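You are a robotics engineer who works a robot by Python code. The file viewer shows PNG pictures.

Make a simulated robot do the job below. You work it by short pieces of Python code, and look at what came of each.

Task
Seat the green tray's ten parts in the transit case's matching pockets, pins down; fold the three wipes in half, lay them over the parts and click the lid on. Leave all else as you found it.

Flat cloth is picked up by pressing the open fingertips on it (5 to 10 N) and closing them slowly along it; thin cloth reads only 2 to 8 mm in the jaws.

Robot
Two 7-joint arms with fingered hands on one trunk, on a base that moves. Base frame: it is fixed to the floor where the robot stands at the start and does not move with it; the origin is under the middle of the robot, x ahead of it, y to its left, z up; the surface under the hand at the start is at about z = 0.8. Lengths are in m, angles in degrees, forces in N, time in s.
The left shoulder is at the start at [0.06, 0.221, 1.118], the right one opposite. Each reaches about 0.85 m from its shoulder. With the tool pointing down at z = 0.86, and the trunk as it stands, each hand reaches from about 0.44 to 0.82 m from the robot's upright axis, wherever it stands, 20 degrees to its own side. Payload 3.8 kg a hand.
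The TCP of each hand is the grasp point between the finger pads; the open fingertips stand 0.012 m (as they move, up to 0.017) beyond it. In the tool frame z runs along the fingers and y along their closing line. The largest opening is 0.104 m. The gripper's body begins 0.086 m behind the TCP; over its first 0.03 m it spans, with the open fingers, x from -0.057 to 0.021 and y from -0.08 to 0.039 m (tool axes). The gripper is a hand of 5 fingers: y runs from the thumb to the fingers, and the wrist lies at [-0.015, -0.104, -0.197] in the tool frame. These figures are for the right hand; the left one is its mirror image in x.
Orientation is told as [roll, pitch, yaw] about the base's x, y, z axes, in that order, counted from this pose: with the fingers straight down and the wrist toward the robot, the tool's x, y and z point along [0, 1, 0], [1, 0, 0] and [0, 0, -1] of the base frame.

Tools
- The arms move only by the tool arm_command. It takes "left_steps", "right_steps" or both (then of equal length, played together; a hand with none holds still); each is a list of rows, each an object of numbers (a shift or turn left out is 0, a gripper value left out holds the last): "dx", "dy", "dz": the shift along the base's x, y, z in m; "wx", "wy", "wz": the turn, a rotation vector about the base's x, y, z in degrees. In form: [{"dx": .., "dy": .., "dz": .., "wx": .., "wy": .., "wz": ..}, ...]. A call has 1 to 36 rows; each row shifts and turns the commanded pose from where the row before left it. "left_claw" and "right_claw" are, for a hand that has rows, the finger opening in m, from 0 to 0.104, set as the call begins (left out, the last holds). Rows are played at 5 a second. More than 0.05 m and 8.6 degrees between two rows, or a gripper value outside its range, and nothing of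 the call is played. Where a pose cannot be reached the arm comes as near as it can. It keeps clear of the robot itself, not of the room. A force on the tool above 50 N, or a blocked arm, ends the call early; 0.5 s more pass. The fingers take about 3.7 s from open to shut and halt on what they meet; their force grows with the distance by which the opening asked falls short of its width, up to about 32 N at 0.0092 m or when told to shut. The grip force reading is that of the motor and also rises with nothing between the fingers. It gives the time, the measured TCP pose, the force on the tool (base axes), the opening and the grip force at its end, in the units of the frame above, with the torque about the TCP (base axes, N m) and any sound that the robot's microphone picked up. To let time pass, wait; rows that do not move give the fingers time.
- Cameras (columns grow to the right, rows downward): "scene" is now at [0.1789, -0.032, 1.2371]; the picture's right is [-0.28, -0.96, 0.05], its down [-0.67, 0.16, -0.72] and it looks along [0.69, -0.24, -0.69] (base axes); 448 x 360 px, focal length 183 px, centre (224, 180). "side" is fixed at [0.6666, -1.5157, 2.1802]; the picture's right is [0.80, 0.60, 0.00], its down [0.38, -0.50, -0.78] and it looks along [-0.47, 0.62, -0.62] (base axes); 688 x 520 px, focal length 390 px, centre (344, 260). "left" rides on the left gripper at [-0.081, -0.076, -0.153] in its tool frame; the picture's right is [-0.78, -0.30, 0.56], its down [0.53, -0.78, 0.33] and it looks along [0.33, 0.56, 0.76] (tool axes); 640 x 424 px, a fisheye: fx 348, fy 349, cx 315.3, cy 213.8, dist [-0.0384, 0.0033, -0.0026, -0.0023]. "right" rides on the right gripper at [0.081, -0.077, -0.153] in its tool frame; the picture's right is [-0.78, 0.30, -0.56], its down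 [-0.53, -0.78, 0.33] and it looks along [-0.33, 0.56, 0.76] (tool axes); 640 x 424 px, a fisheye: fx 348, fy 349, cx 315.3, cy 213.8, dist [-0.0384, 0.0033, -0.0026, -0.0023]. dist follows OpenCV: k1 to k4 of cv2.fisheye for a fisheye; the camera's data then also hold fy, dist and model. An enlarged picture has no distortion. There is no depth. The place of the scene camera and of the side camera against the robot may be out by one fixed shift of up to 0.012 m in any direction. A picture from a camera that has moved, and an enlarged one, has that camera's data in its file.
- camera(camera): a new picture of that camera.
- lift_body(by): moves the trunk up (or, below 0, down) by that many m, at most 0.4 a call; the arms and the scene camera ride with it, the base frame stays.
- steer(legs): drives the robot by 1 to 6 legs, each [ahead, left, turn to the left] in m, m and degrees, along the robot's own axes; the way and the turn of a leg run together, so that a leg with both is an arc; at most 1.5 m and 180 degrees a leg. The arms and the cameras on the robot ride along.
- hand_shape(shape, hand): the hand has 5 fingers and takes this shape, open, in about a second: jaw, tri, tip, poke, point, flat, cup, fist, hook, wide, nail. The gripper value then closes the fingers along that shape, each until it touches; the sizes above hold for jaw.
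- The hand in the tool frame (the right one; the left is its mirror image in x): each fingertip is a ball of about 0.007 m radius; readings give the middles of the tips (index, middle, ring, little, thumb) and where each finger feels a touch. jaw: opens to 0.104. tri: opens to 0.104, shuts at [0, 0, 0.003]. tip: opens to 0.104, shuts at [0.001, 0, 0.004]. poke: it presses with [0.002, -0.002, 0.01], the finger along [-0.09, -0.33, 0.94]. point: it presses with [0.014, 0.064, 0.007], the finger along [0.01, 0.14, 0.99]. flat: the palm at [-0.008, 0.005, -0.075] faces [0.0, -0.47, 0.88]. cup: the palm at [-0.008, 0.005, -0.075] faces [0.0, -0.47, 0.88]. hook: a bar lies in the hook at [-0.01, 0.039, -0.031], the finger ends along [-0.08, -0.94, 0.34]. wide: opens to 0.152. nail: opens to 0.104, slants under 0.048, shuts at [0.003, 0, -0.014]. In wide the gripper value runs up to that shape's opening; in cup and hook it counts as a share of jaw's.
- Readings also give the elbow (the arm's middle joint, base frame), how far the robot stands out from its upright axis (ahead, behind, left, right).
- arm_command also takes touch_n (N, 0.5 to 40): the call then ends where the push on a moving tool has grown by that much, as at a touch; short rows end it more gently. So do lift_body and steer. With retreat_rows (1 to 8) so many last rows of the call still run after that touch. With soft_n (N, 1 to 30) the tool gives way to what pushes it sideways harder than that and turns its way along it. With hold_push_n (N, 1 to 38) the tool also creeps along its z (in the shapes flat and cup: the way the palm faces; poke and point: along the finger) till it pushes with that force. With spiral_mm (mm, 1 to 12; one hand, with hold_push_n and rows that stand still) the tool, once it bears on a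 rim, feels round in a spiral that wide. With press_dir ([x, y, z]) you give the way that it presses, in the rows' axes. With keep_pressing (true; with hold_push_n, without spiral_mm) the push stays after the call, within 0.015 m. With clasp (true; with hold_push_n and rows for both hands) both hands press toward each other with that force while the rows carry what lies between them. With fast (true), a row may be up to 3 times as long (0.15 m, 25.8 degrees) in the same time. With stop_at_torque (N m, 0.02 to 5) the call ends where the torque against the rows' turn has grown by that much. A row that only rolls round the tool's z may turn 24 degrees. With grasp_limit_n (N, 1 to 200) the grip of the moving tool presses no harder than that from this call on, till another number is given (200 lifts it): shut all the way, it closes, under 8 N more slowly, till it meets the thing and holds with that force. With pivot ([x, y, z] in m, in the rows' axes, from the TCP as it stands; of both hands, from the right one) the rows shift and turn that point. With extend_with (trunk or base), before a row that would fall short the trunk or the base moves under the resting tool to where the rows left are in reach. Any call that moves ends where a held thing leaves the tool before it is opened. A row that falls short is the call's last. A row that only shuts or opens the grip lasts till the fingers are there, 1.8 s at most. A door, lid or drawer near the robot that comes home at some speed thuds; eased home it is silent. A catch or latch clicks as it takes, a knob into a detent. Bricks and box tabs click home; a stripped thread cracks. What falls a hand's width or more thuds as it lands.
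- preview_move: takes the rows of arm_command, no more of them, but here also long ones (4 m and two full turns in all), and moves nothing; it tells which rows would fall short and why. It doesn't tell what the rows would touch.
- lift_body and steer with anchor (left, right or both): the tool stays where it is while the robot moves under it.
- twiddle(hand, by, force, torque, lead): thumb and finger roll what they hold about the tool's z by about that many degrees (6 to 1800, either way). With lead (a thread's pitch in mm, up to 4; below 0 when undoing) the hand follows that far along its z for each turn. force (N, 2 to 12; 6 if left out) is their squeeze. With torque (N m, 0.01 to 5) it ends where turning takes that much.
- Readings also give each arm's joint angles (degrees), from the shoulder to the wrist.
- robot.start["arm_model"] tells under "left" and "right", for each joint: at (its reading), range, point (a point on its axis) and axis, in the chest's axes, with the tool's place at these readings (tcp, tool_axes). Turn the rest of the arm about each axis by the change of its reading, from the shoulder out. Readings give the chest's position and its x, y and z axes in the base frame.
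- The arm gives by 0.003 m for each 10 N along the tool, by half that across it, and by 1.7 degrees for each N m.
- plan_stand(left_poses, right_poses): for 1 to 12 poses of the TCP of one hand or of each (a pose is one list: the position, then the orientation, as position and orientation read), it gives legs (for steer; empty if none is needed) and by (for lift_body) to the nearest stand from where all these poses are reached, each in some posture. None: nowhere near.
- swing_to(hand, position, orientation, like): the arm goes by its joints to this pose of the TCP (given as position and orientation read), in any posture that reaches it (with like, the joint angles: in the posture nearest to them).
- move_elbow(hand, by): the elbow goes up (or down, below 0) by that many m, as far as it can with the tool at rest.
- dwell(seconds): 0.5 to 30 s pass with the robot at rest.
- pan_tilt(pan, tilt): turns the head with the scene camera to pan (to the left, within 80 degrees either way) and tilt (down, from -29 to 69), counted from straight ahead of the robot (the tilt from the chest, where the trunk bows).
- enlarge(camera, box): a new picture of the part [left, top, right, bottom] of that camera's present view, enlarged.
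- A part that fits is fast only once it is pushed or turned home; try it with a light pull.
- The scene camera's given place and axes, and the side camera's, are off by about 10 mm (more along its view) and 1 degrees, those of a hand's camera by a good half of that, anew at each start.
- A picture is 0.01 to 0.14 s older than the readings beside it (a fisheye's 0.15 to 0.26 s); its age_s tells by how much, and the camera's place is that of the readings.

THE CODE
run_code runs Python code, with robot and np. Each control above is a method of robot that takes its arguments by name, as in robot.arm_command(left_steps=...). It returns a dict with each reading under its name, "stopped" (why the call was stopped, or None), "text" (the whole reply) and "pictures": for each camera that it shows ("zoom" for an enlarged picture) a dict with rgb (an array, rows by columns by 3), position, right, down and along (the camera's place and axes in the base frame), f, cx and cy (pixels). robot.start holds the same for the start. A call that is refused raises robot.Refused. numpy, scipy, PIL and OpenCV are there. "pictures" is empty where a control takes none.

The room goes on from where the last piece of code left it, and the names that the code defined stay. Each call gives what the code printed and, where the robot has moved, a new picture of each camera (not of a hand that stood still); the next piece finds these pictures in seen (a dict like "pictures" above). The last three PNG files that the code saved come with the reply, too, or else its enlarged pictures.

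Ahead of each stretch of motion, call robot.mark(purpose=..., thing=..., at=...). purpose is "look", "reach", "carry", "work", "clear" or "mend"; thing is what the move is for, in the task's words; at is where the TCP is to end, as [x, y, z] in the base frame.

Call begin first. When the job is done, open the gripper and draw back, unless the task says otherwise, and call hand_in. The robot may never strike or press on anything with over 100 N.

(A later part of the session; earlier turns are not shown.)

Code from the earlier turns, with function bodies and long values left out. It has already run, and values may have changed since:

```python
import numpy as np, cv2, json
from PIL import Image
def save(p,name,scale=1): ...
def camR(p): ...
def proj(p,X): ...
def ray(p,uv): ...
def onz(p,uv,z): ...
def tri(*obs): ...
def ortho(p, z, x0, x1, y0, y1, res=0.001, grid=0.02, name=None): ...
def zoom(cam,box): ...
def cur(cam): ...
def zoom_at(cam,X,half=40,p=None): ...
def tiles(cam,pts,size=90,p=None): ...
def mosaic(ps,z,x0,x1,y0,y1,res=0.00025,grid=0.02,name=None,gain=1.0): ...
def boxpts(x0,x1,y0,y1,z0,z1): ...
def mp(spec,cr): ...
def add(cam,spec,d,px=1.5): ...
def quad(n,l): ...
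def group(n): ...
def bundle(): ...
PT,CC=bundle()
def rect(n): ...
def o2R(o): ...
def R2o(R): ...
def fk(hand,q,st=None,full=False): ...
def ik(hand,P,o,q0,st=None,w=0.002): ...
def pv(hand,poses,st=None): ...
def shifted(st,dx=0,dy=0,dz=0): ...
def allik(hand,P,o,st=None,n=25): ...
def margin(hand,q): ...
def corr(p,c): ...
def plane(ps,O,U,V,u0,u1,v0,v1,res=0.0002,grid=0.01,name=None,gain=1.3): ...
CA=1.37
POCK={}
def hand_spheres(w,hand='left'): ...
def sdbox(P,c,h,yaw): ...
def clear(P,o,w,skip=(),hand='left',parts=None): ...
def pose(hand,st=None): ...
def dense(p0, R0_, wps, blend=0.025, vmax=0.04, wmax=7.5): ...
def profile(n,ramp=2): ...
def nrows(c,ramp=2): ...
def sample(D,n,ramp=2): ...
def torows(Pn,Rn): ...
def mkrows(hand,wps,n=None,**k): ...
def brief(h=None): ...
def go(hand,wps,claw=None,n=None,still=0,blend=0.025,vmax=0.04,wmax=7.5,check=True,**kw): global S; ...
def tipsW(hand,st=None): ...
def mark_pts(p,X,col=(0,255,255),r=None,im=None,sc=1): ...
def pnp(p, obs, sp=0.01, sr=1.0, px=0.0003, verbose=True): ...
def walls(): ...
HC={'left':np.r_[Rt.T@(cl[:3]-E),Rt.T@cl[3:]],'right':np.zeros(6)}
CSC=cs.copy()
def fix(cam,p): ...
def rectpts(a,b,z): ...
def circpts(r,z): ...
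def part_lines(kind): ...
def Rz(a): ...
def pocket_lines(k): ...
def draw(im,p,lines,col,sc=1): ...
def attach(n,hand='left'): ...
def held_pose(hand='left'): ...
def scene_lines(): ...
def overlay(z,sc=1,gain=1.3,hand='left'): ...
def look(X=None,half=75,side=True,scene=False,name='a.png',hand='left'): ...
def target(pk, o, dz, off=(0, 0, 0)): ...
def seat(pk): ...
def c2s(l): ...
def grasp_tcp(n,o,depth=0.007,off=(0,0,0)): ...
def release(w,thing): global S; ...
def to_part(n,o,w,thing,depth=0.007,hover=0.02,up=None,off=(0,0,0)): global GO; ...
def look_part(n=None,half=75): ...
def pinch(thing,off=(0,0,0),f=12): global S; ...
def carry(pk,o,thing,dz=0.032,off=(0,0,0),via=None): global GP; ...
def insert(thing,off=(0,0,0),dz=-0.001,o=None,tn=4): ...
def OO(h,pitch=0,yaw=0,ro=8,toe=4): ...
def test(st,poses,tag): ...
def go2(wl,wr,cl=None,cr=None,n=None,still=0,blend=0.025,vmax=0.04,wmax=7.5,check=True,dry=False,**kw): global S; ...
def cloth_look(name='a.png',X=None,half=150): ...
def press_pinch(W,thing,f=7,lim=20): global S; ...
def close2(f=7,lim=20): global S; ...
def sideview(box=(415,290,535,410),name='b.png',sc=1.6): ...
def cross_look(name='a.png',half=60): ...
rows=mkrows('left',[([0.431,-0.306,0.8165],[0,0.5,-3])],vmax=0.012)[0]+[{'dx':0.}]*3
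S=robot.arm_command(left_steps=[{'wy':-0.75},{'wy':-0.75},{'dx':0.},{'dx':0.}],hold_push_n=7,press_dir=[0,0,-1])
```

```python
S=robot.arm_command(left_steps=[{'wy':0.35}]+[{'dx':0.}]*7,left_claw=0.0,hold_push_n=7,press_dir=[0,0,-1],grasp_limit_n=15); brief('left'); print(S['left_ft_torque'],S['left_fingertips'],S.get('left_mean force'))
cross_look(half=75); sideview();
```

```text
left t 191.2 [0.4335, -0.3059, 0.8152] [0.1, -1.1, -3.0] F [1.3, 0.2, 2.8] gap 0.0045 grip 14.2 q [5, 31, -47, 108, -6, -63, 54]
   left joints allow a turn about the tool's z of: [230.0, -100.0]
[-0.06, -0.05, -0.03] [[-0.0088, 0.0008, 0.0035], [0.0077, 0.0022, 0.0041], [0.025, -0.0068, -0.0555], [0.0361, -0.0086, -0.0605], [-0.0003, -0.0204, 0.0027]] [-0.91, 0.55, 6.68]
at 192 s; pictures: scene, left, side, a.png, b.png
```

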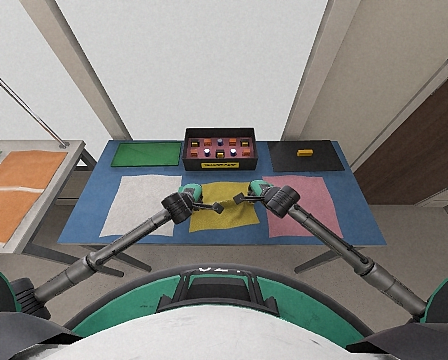

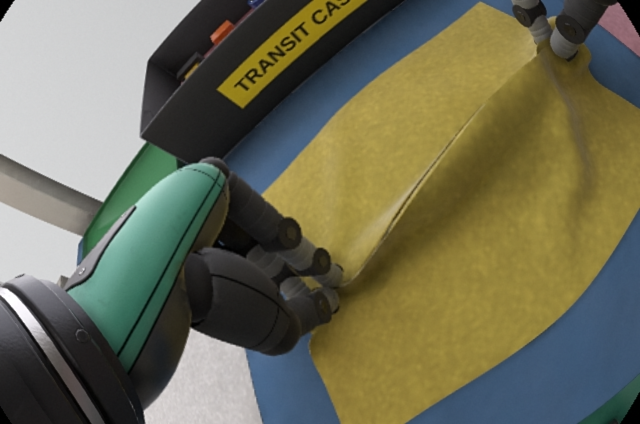

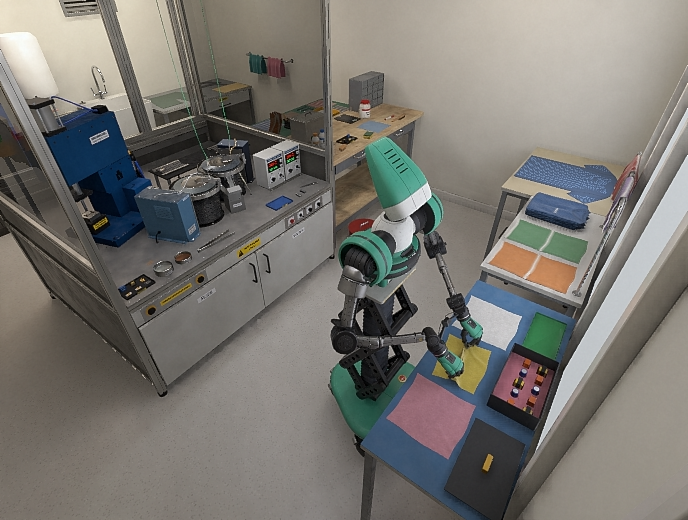

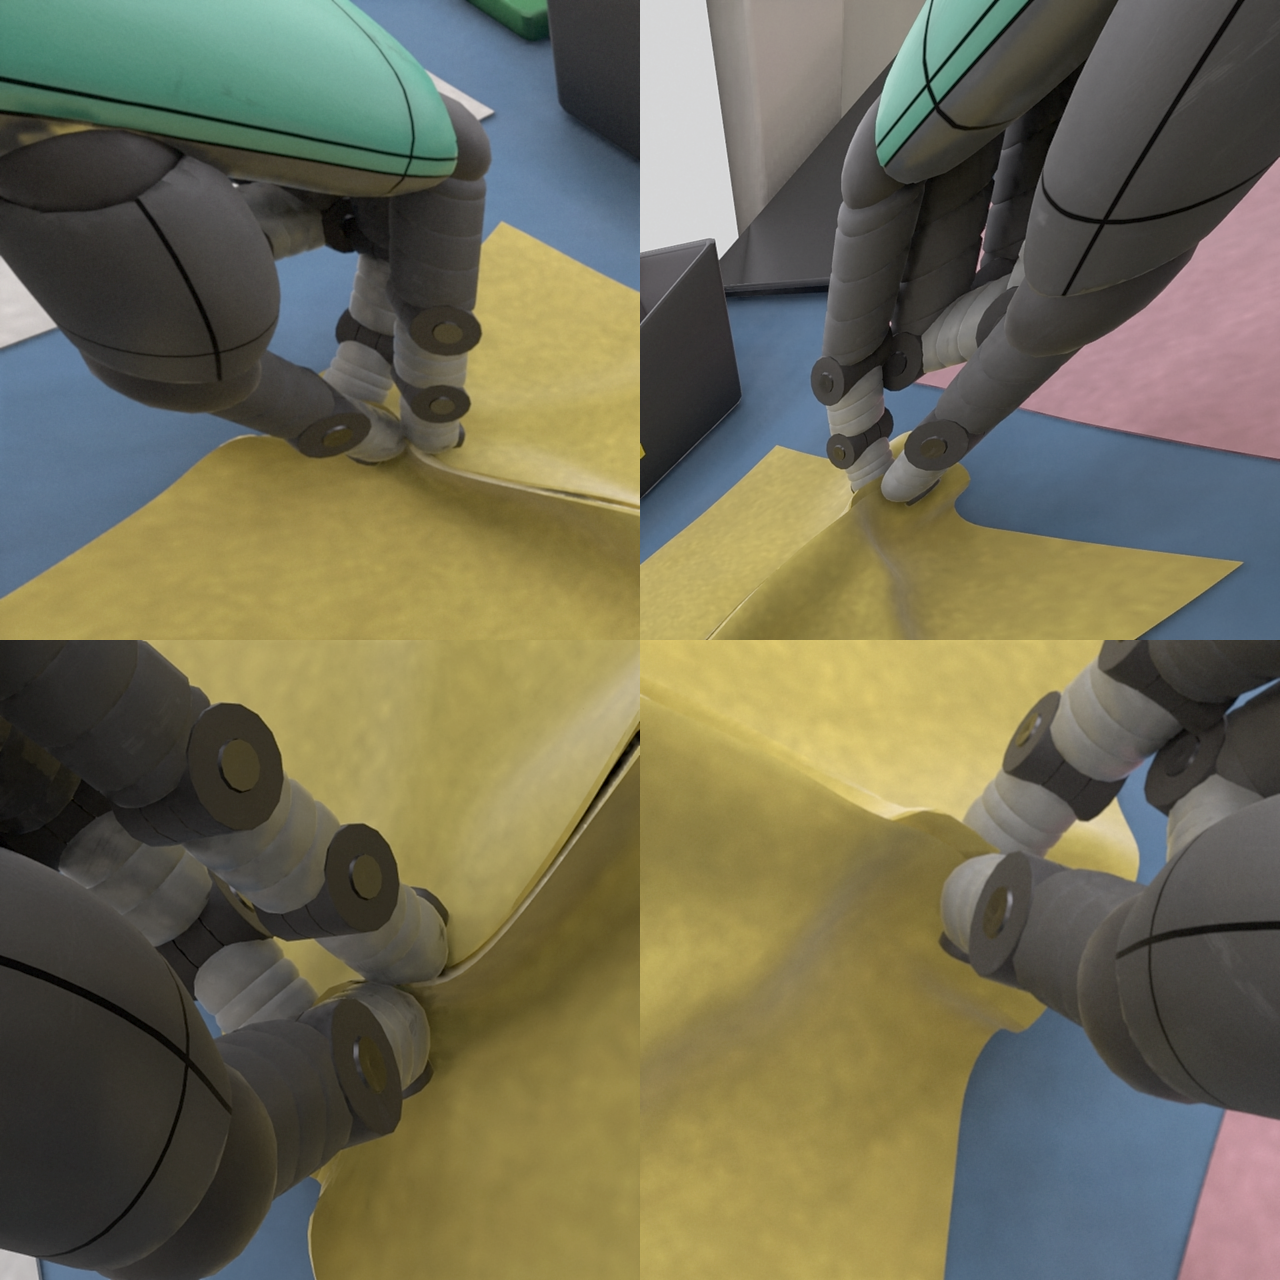

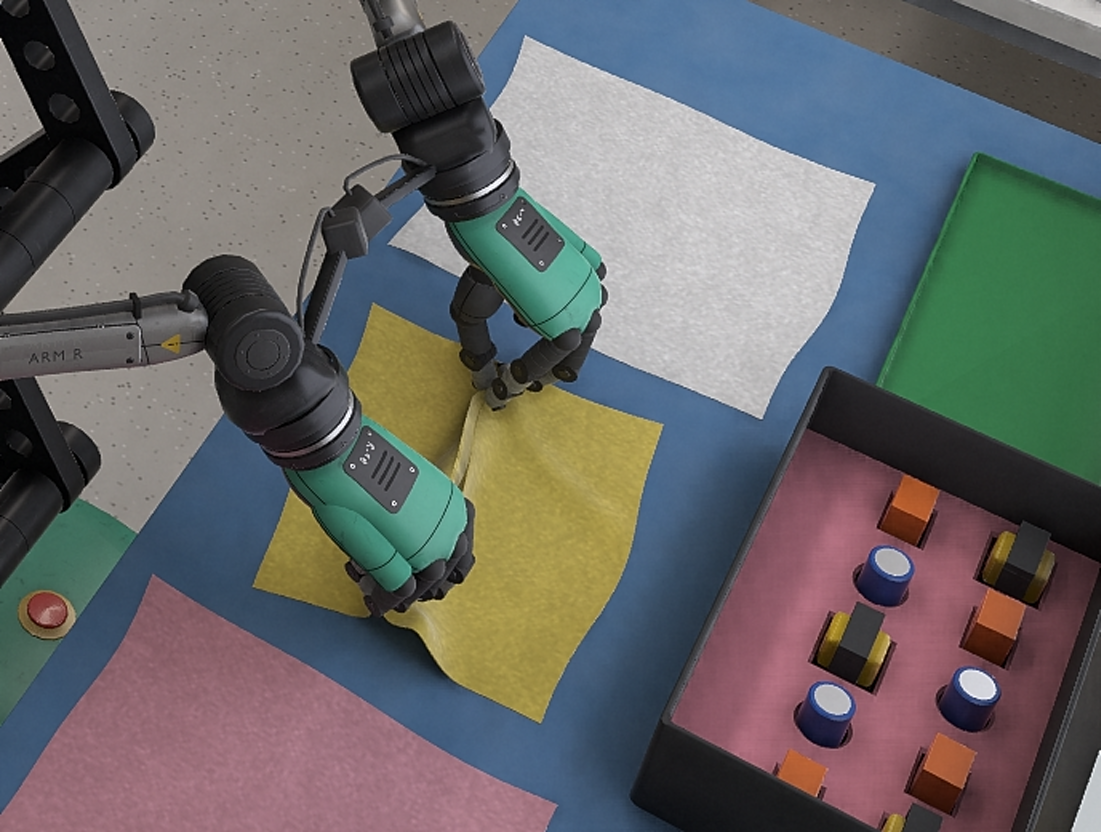

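```python
def pinchpt(h,st=None):
    st=st or S; t=np.array(st[h+'_fingertips']); f=t[0] if st[h+'_shape']=='tip' else (t[0]+t[1])/2
    return (f+t[4])/2
PP={h:pinchpt(h) for h in ('left','right')}; print(PP)
def at(h,P,o): return (np.array(P)-o2R(o)@PP[h],o)
def pw(h): p,R=pose(h); return p+R@PP[h]
print(pw('left'),pw('right'))
oL=[-4,0,-4]; oR=[8,0,3]
robot.mark(purpose='work',thing='fold the yellow wipe in half by lifting its middle line',at=[0.45,-0.30,0.95])
go2([at('left',[0.432,-0.304,0.85],oL),at('left',[0.44,-0.302,0.945],oL)],[at('right',[0.445,-0.494,0.86],oR),at('right',[0.44,-0.496,0.945],oR)],vmax=0.016)
cross_look(half=130); sideview((415,280,535,400));
```

```text
{'left': array([-0.0004, -0.0095,  0.0033]), 'right': array([0.0017, 0.014 , 0.0022])}
[ 0.4241 -0.3058  0.8118] [ 0.451  -0.4921  0.8335]
left t 194.7 [0.4478, -0.3014, 0.9456] [-3.8, 0.4, -3.9] F [0.0, 0.4, -0.4] gap 0.0 grip 15.2 q [12, 35, -39, 125, 11, -79, 48]
right t 194.7 [0.4259, -0.4987, 0.9467] [8.0, 0.0, 3.2] F [0.0, 0.0, -0.1] gap 0.0118 grip 20.0 q [4, 37, -34, 130, 12, -76, 49]
   left joints allow a turn about the tool's z of: [230.0, -70.0]
   right joints allow a turn about the tool's z of: [60.0, -230.0]
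at 202 s; pictures: scene, right, left, side, a.png, b.png
```

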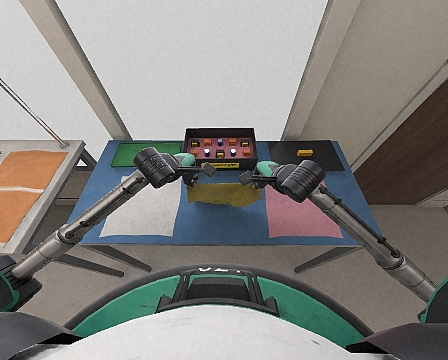

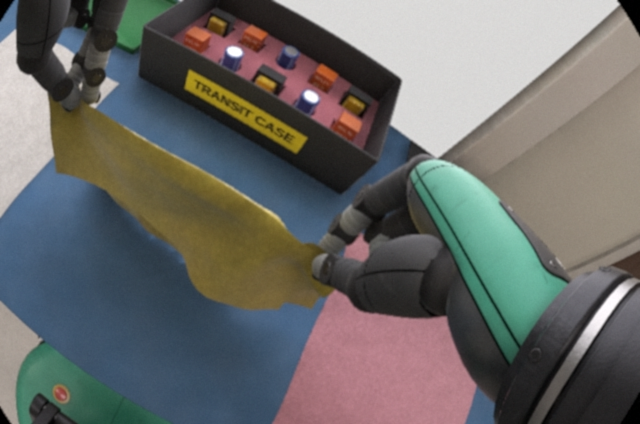

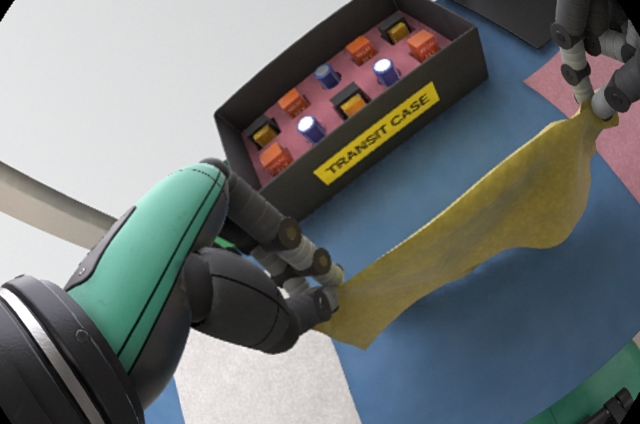

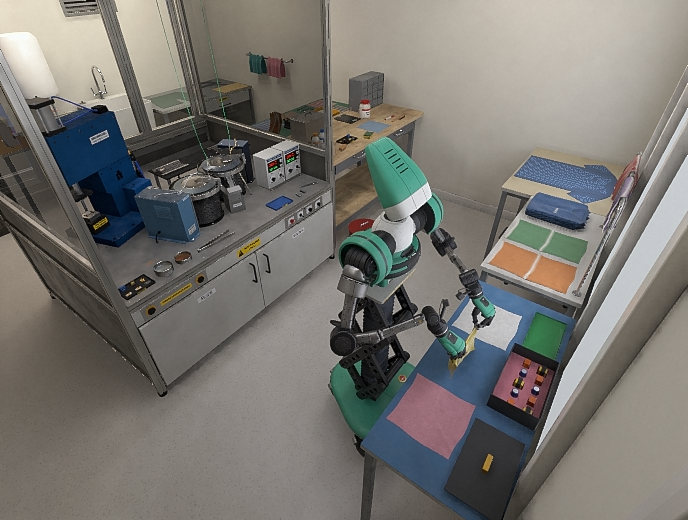

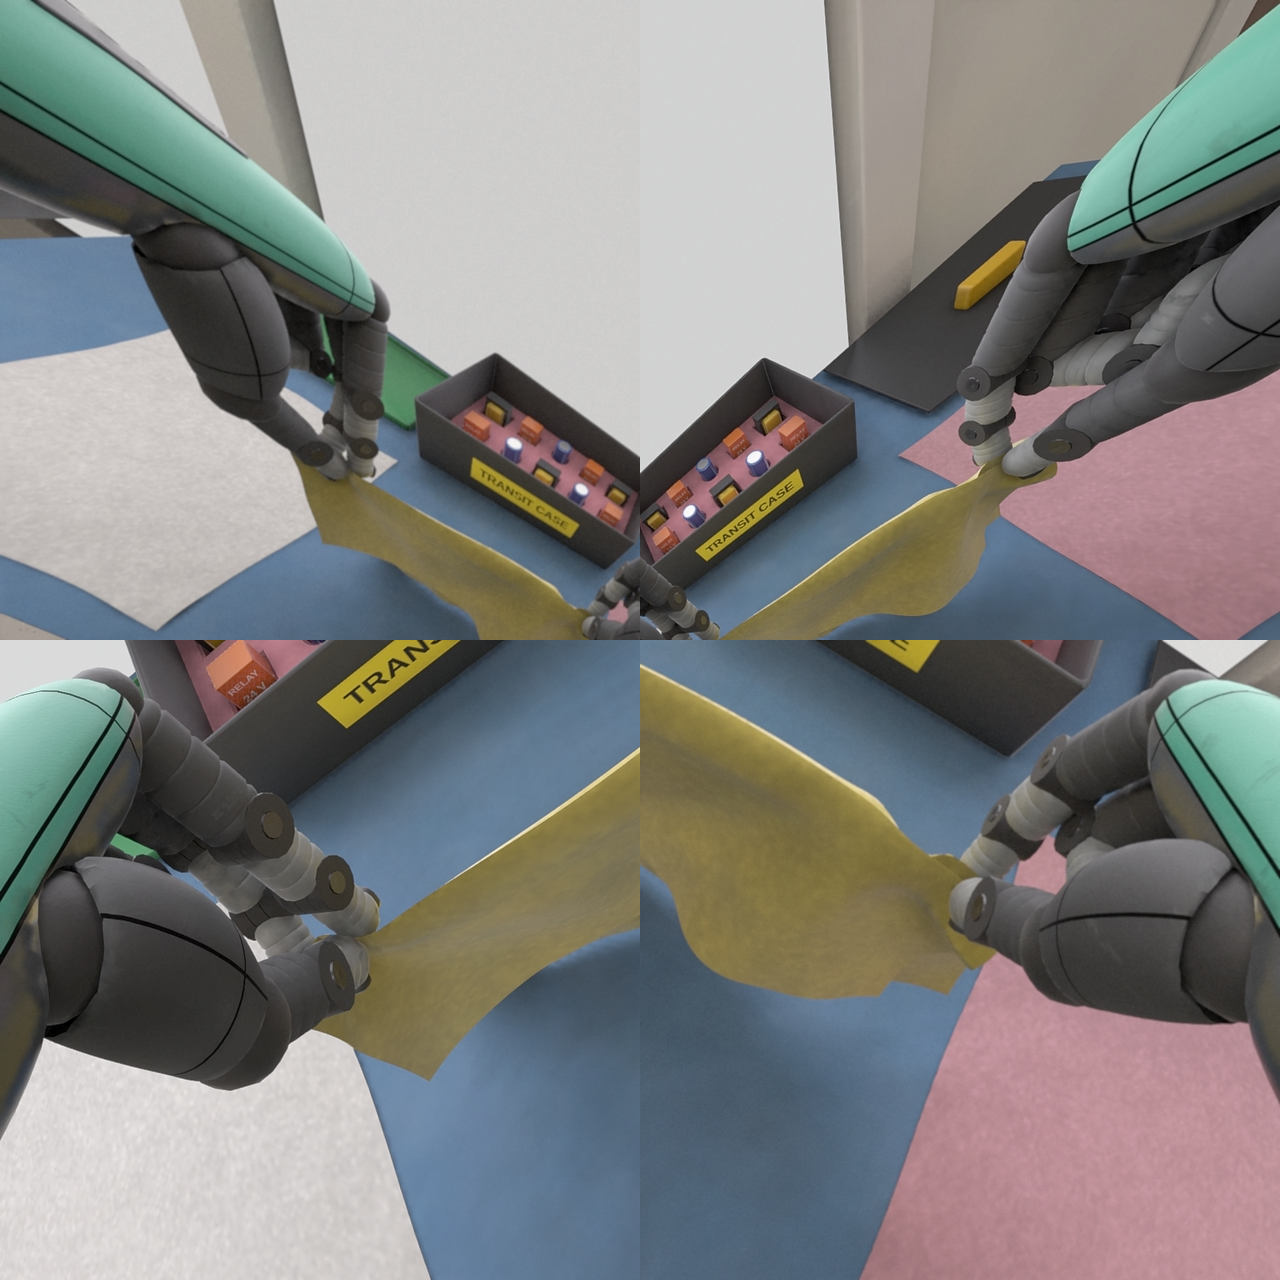

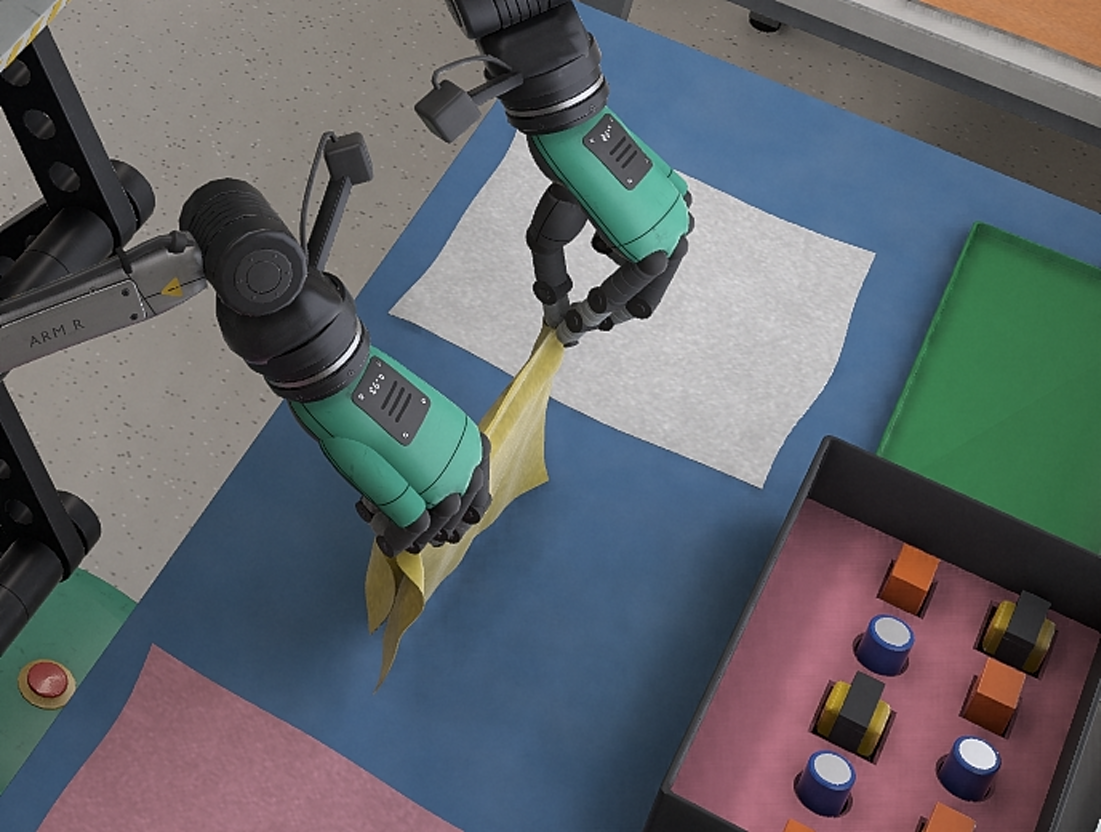

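```python
zs=zoom('scene',[170,150,280,230]); save(zs,'a.png',2.8)
zr=fix('right',zoom('right',[170,190,370,350])); save(zr,'b.png',1.5)
zd=fix('side',zoom('side',[435,325,495,385])); save(zd,'c.png',1.8)
pS=cur('scene'); save(pS,'s.png',1)
import os; os.remove('s.png')
```

```text
at 202 s; pictures: a.png, b.png, c.png
```

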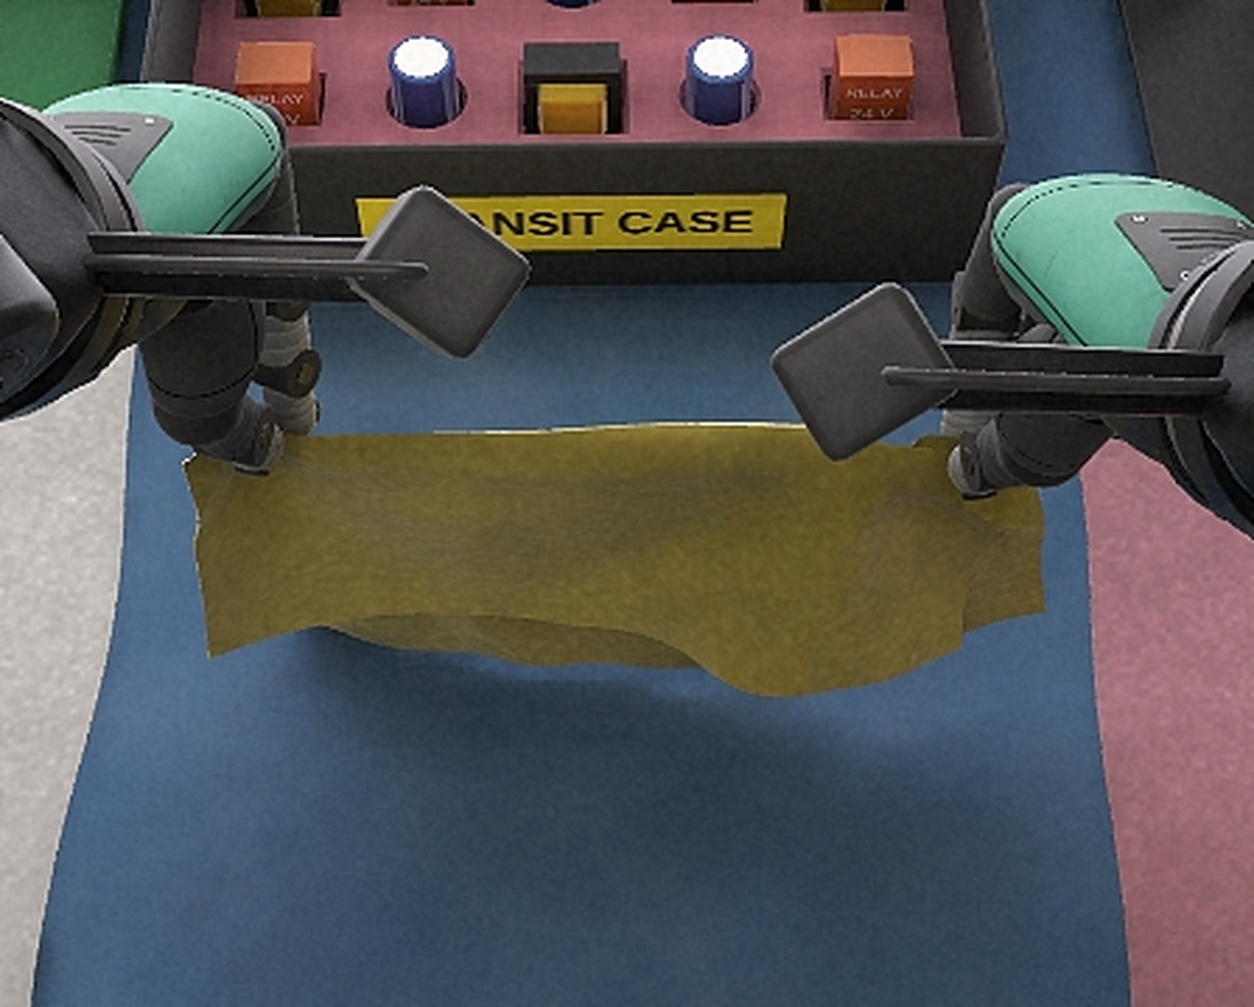

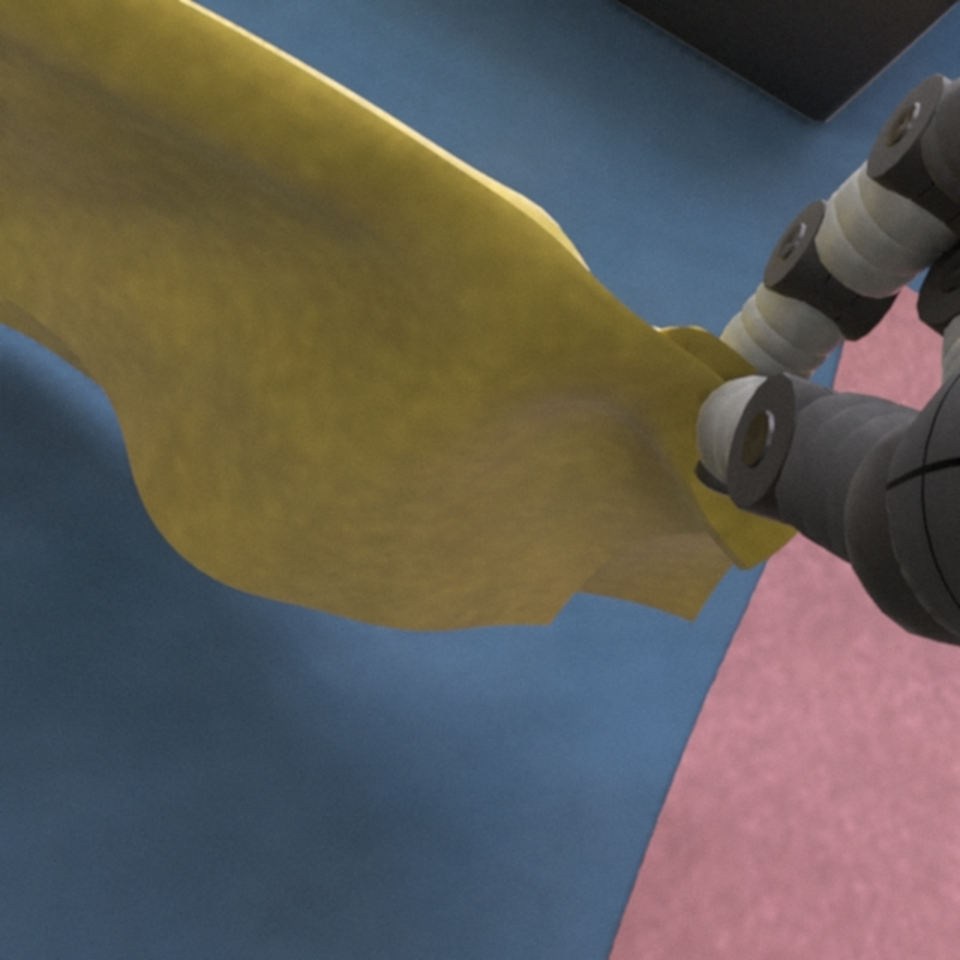

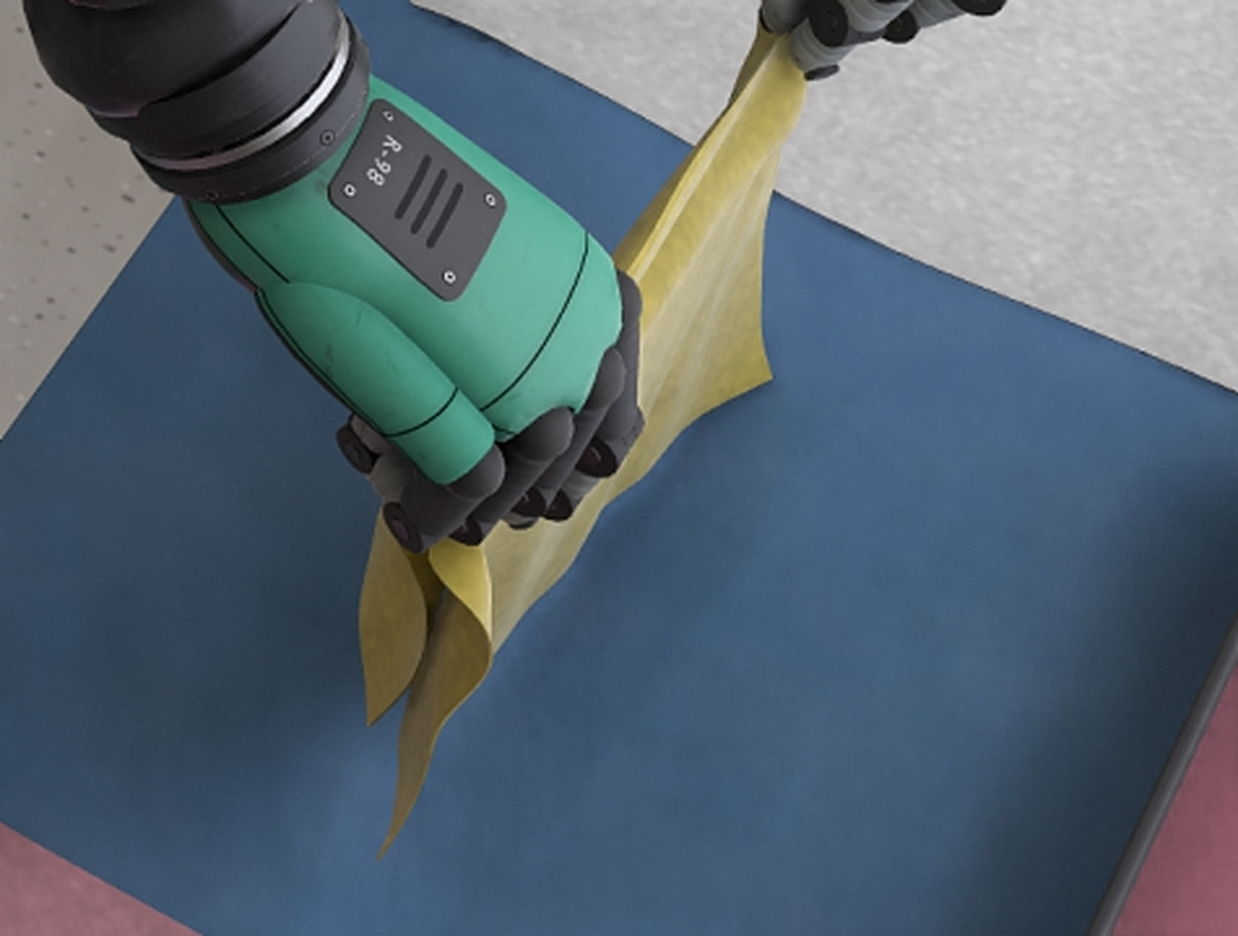

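```python
def scene_pnp(extra=()):
    global CSC
    p=cur('scene'); obs=[]
    g=cv2.cvtColor(p['rgb'],cv2.COLOR_RGB2GRAY)
    return p
obs=[(PT['lab0'],(357,198)),(PT['lab1'],(786,193)),(PT['lab2'],(780,248)),(POCK['F2']+[0,0,.024],(421,56)),(POCK['F4']+[0,0,.024],(720,56))]
obs=[(X,ray(zs,np.array(uv)/2.8)) for X,uv in obs]
z1=zoom('scene',[80,215,140,255]); z2=zoom('scene',[315,215,375,255])
Image.fromarray(np.hstack([z1['rgb'],z2['rgb']])).save('a.png')
CSC=pnp(pS,obs); zsc=fix('scene',zs)
for nm,a,b,c in (('near right',(369,726),(552,623),(962,648)),('far right',(378,860),(695,620),(1045,611))):
    print(nm,*tri((zd,np.array(a)/1.8),(zr,np.array(b)/1.5)),*tri((zd,np.array(a)/1.8),(zsc,np.array(c)/2.8)))
pl_=fix('left',cur('left')); pr_=fix('right',cur('right'))
print('near left',*tri((pl_,(364,350)),(pr_,(57,173)),(zsc,np.array((210,657))/2.8)))
d=ray(zd,np.array((771,378))/1.8)
for y in (-0.27,-0.28,-0.29): print('far left if y',y,zd['position']+d*(y-zd['position'][1])/d[1])
print(pw('left'),pw('right'))
```

```text
pnp [-29.3   0.3   7.9] [-0.52 -1.08  0.69] rms mm 0.33
near right [ 0.4283 -0.5124  0.8543] [0.002 0.002] [ 0.4241 -0.5072  0.8448] [0.0012 0.0012]
far right [ 0.4457 -0.5409  0.8446] [0.0019 0.0019] [ 0.4421 -0.5366  0.8363] [0.001 0.001]
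near left [ 0.4311 -0.2688  0.8159] [0.0066 0.0054 0.0013]
far left if y -0.27 [ 0.4527 -0.27    0.7701]
far left if y -0.28 [ 0.4544 -0.28    0.7813]
far left if y -0.29 [ 0.4561 -0.29    0.7925]
[ 0.4383 -0.3014  0.9425] [ 0.4398 -0.4959  0.9448]
at 202 s; pictures: a.png
```

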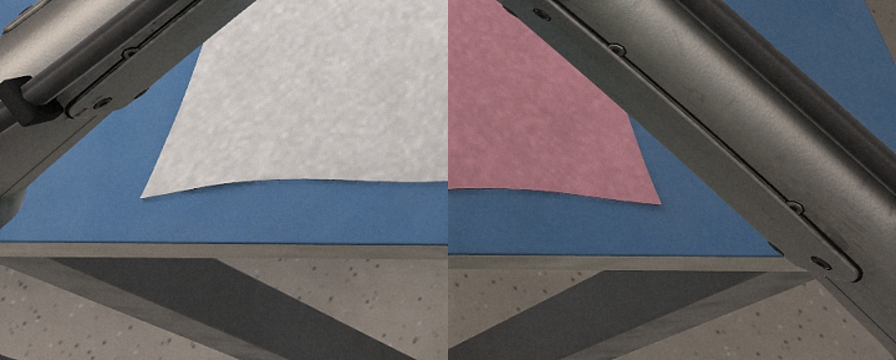

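```python
brief()
zl=fix('left',zoom('left',[270,220,470,400])); save(zl,'a.png',1.4)
zr2=fix('right',zoom('right',[30,70,230,290])); save(zr2,'b.png',1.4)
zs=fix('scene',zoom('scene',[180,175,270,215])); save(zs,'c.png',3)
```

```text
left t 194.7 [0.4478, -0.3014, 0.9456] [-3.8, 0.4, -3.9] F [0.0, 0.4, -0.4] gap 0.0 grip 15.2 q [12, 35, -39, 125, 11, -79, 48]
right t 194.7 [0.4259, -0.4987, 0.9467] [8.0, 0.0, 3.2] F [0.0, 0.0, -0.1] gap 0.0118 grip 20.0 q [4, 37, -34, 130, 12, -76, 49]
   left joints allow a turn about the tool's z of: [230.0, -70.0]
   right joints allow a turn about the tool's z of: [60.0, -230.0]
at 202 s; pictures: a.png, b.png, c.png
```

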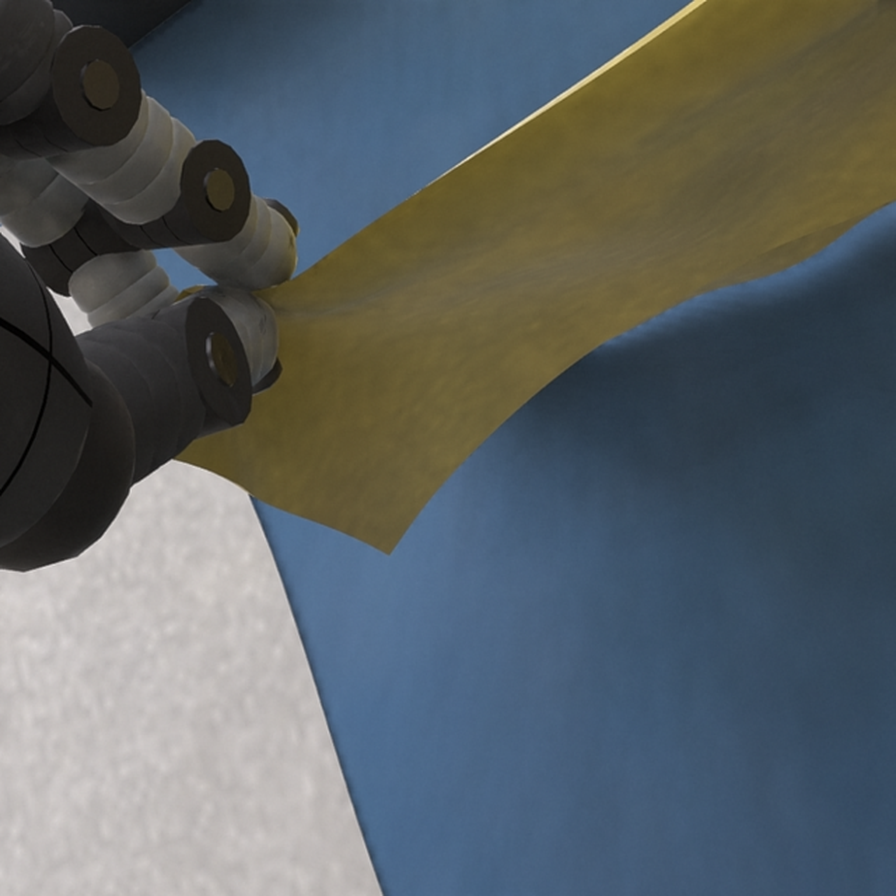

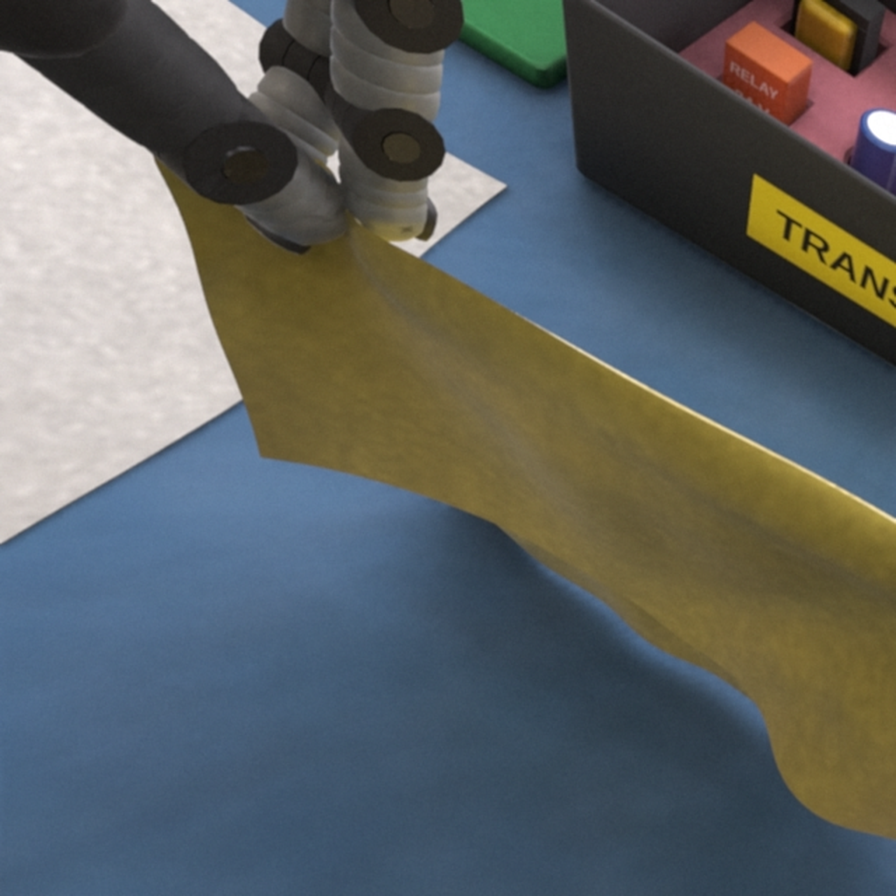

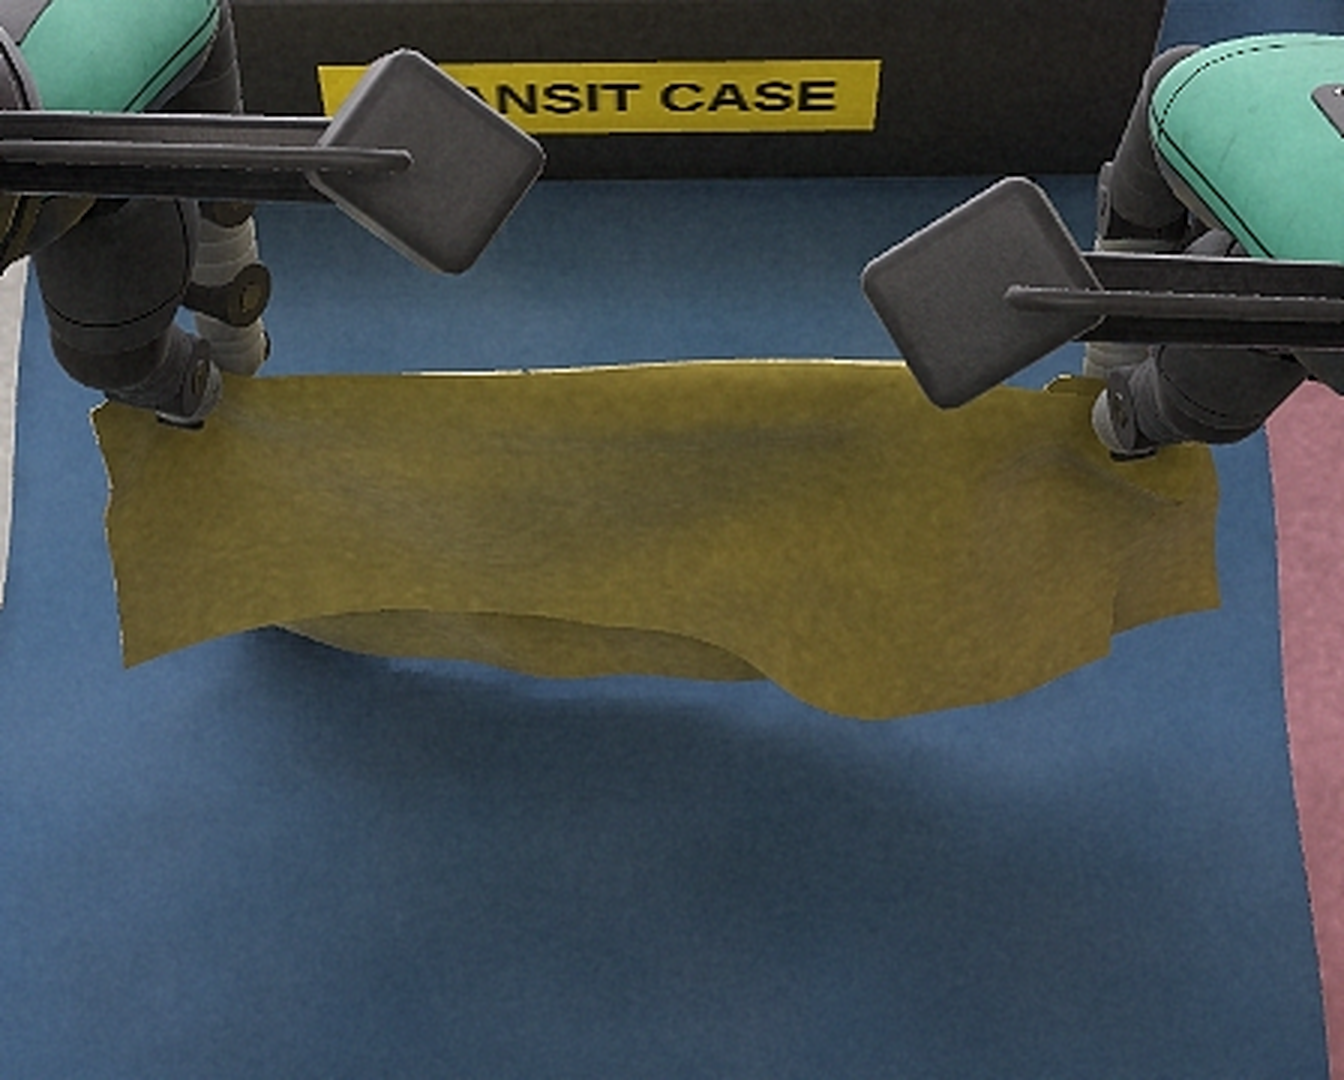

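```python
pr=cur('right')
zA=zoom('right',[150,10,420,200]); save(zA,'a.png',1.6)
obs=[(PT['w1'],ray(zr2,np.array((507,186))/1.4)),(PT['lab0'],ray(zr2,np.array((753,174))/1.4)),(PT['lab3'],ray(zr2,np.array((748,238))/1.4))]
for X,d in obs:
    v=X-np.array(pr['position']); print(np.round((v-d*(v@d))*1000,1))
print('near left',*tri((zl,np.array((390,555))/1.4),(zs,np.array((124,668))/3)))
print('near left',*tri((zl,np.array((390,555))/1.4),(zr2,np.array((260,457))/1.4)))
print('top left',*tri((zs,np.array((92,410))/3),(zr2,np.array((152,150))/1.4)))
im=cv2.resize(zA['rgb'],None,fx=1.6,fy=1.6,interpolation=cv2.INTER_CUBIC)
mark_pts(zA,[PT[k] for k in ('lab0','lab1','lab2','lab3')]+[POCK[k]+[0,0,.024] for k in ('F2','F4','B3')],(0,255,255),None,im,1.6); Image.fromarray(im).save('a.png')
```

```text
[-5.2 11.4  3.8]
[-2.9  9.8  2. ]
[-3.  11.   2.1]
near left [ 0.4203 -0.2735  0.8374] [0.0005 0.0005]
near left [ 0.432  -0.2638  0.8058] [0.0055 0.0055]
top left [ 0.4424 -0.2763  0.9198] [0.0024 0.0024]
at 202 s; pictures: a.png
```

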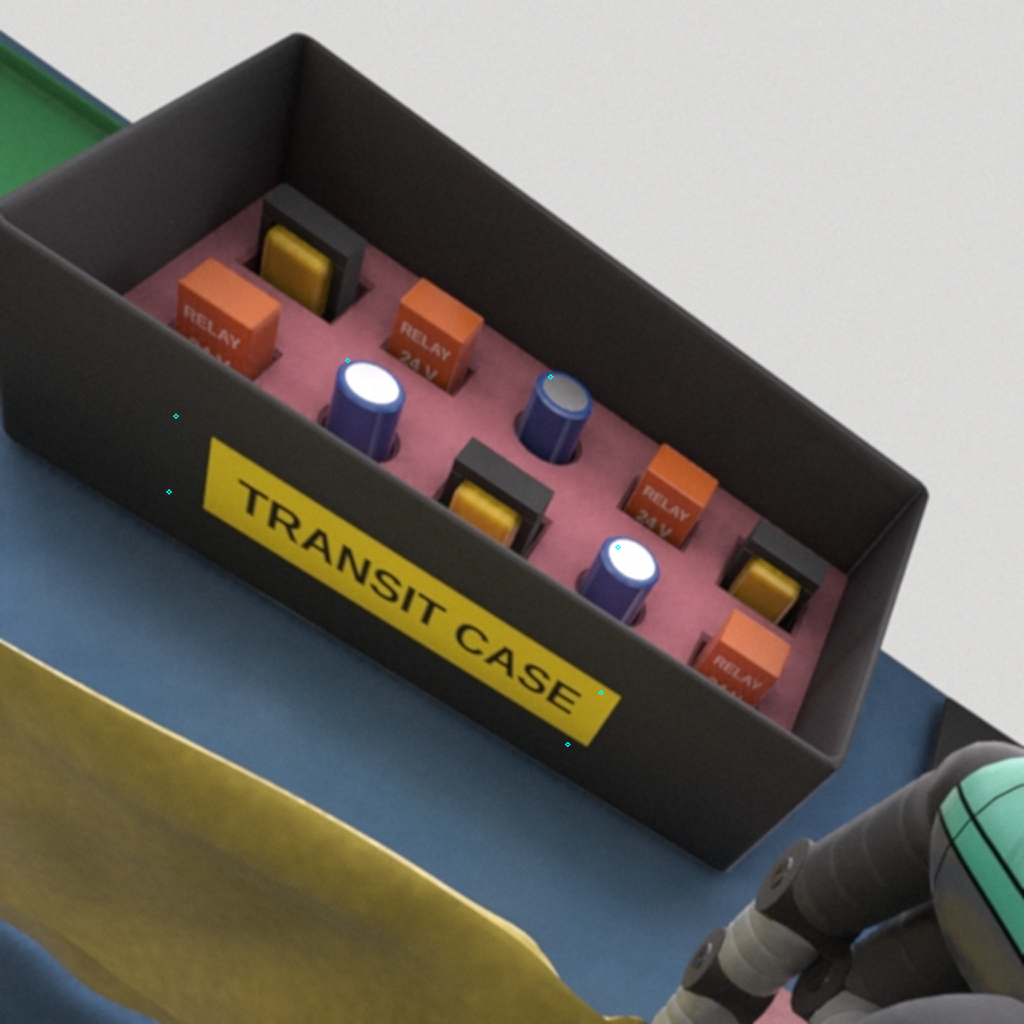

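```python
obs=[(PT[k],ray(zA,np.array(uv)/1.6)) for k,uv in (('lab0',(212,437)),('lab1',(622,696)),('lab2',(589,746)),('lab3',(203,507)))]
obs+=[(POCK[k]+[0,0,.024],ray(zA,np.array(uv)/1.6)) for k,uv in (('F2',(370,383)),('F4',(631,561)),('B3',(565,394)))]
obs+=[(PT['w1'],ray(zr2,np.array((507,186))/1.4))]
c=pnp(pr,obs,sp=0.004); Rr_=pose('right')[1]; HC['right']=np.r_[Rr_.T@c[:3],Rr_.T@c[3:]]
PP={h:pinchpt(h) for h in ('left','right')}
def both(x,z,pitch,yc=-0.375,half=0.099,yaw=CA,roL=-4,roR=8):
    v=np.array([-np.sin(np.radians(yaw)),np.cos(np.radians(yaw)),0]); c=np.array([x,yc,z])
    return at('left',c+v*half,[roL,pitch,yaw-4]),at('right',c-v*half,[roR,pitch,yaw+3])
def path2(L): return [a for a,b in L],[b for a,b in L]
wl,wr=path2([both(0.52,1.03,-6,-0.39),both(0.725,1.03,-15),both(0.735,0.982,-15)])
robot.mark(purpose='carry',thing='folded yellow wipe over the parts',at=list(wl[-1][0]))
go2(wl,wr,vmax=0.022,blend=0.04)
def case_look(side=(485,325,575,425),scene=(165,110,280,180)):
    sideview(side,'a.png',1.7); save(zoom('scene',scene),'b.png',2.6)
    ims=[zoom('left',[250,100,600,400])['rgb'],zoom('right',[40,100,390,400])['rgb']]
    Image.fromarray(np.hstack(ims)).save('c.png')
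case_look()
```

```text
pnp [-14.1   4.    3.2] [ 0.8  -0.79 -0.2 ] rms mm 0.75
left t 206.4 [0.74, -0.2754, 0.9873] [-4.0, -15.0, -2.6] F [0.0, -1.0, -0.3] gap 0.0 grip 15.4 q [46, 15, -36, 66, 16, -50, 29]
right t 206.4 [0.7233, -0.4764, 0.9798] [7.9, -15.0, 4.1] F [0.2, 1.5, 0.5] gap 0.0115 grip 20.1 q [43, 12, -36, 68, 16, -49, 30]
   left joints allow a turn about the tool's z of: [60.0, -70.0]
   right joints allow a turn about the tool's z of: [80.0, -70.0]
at 207 s; pictures: scene, right, left, side, a.png, b.png, c.png
```

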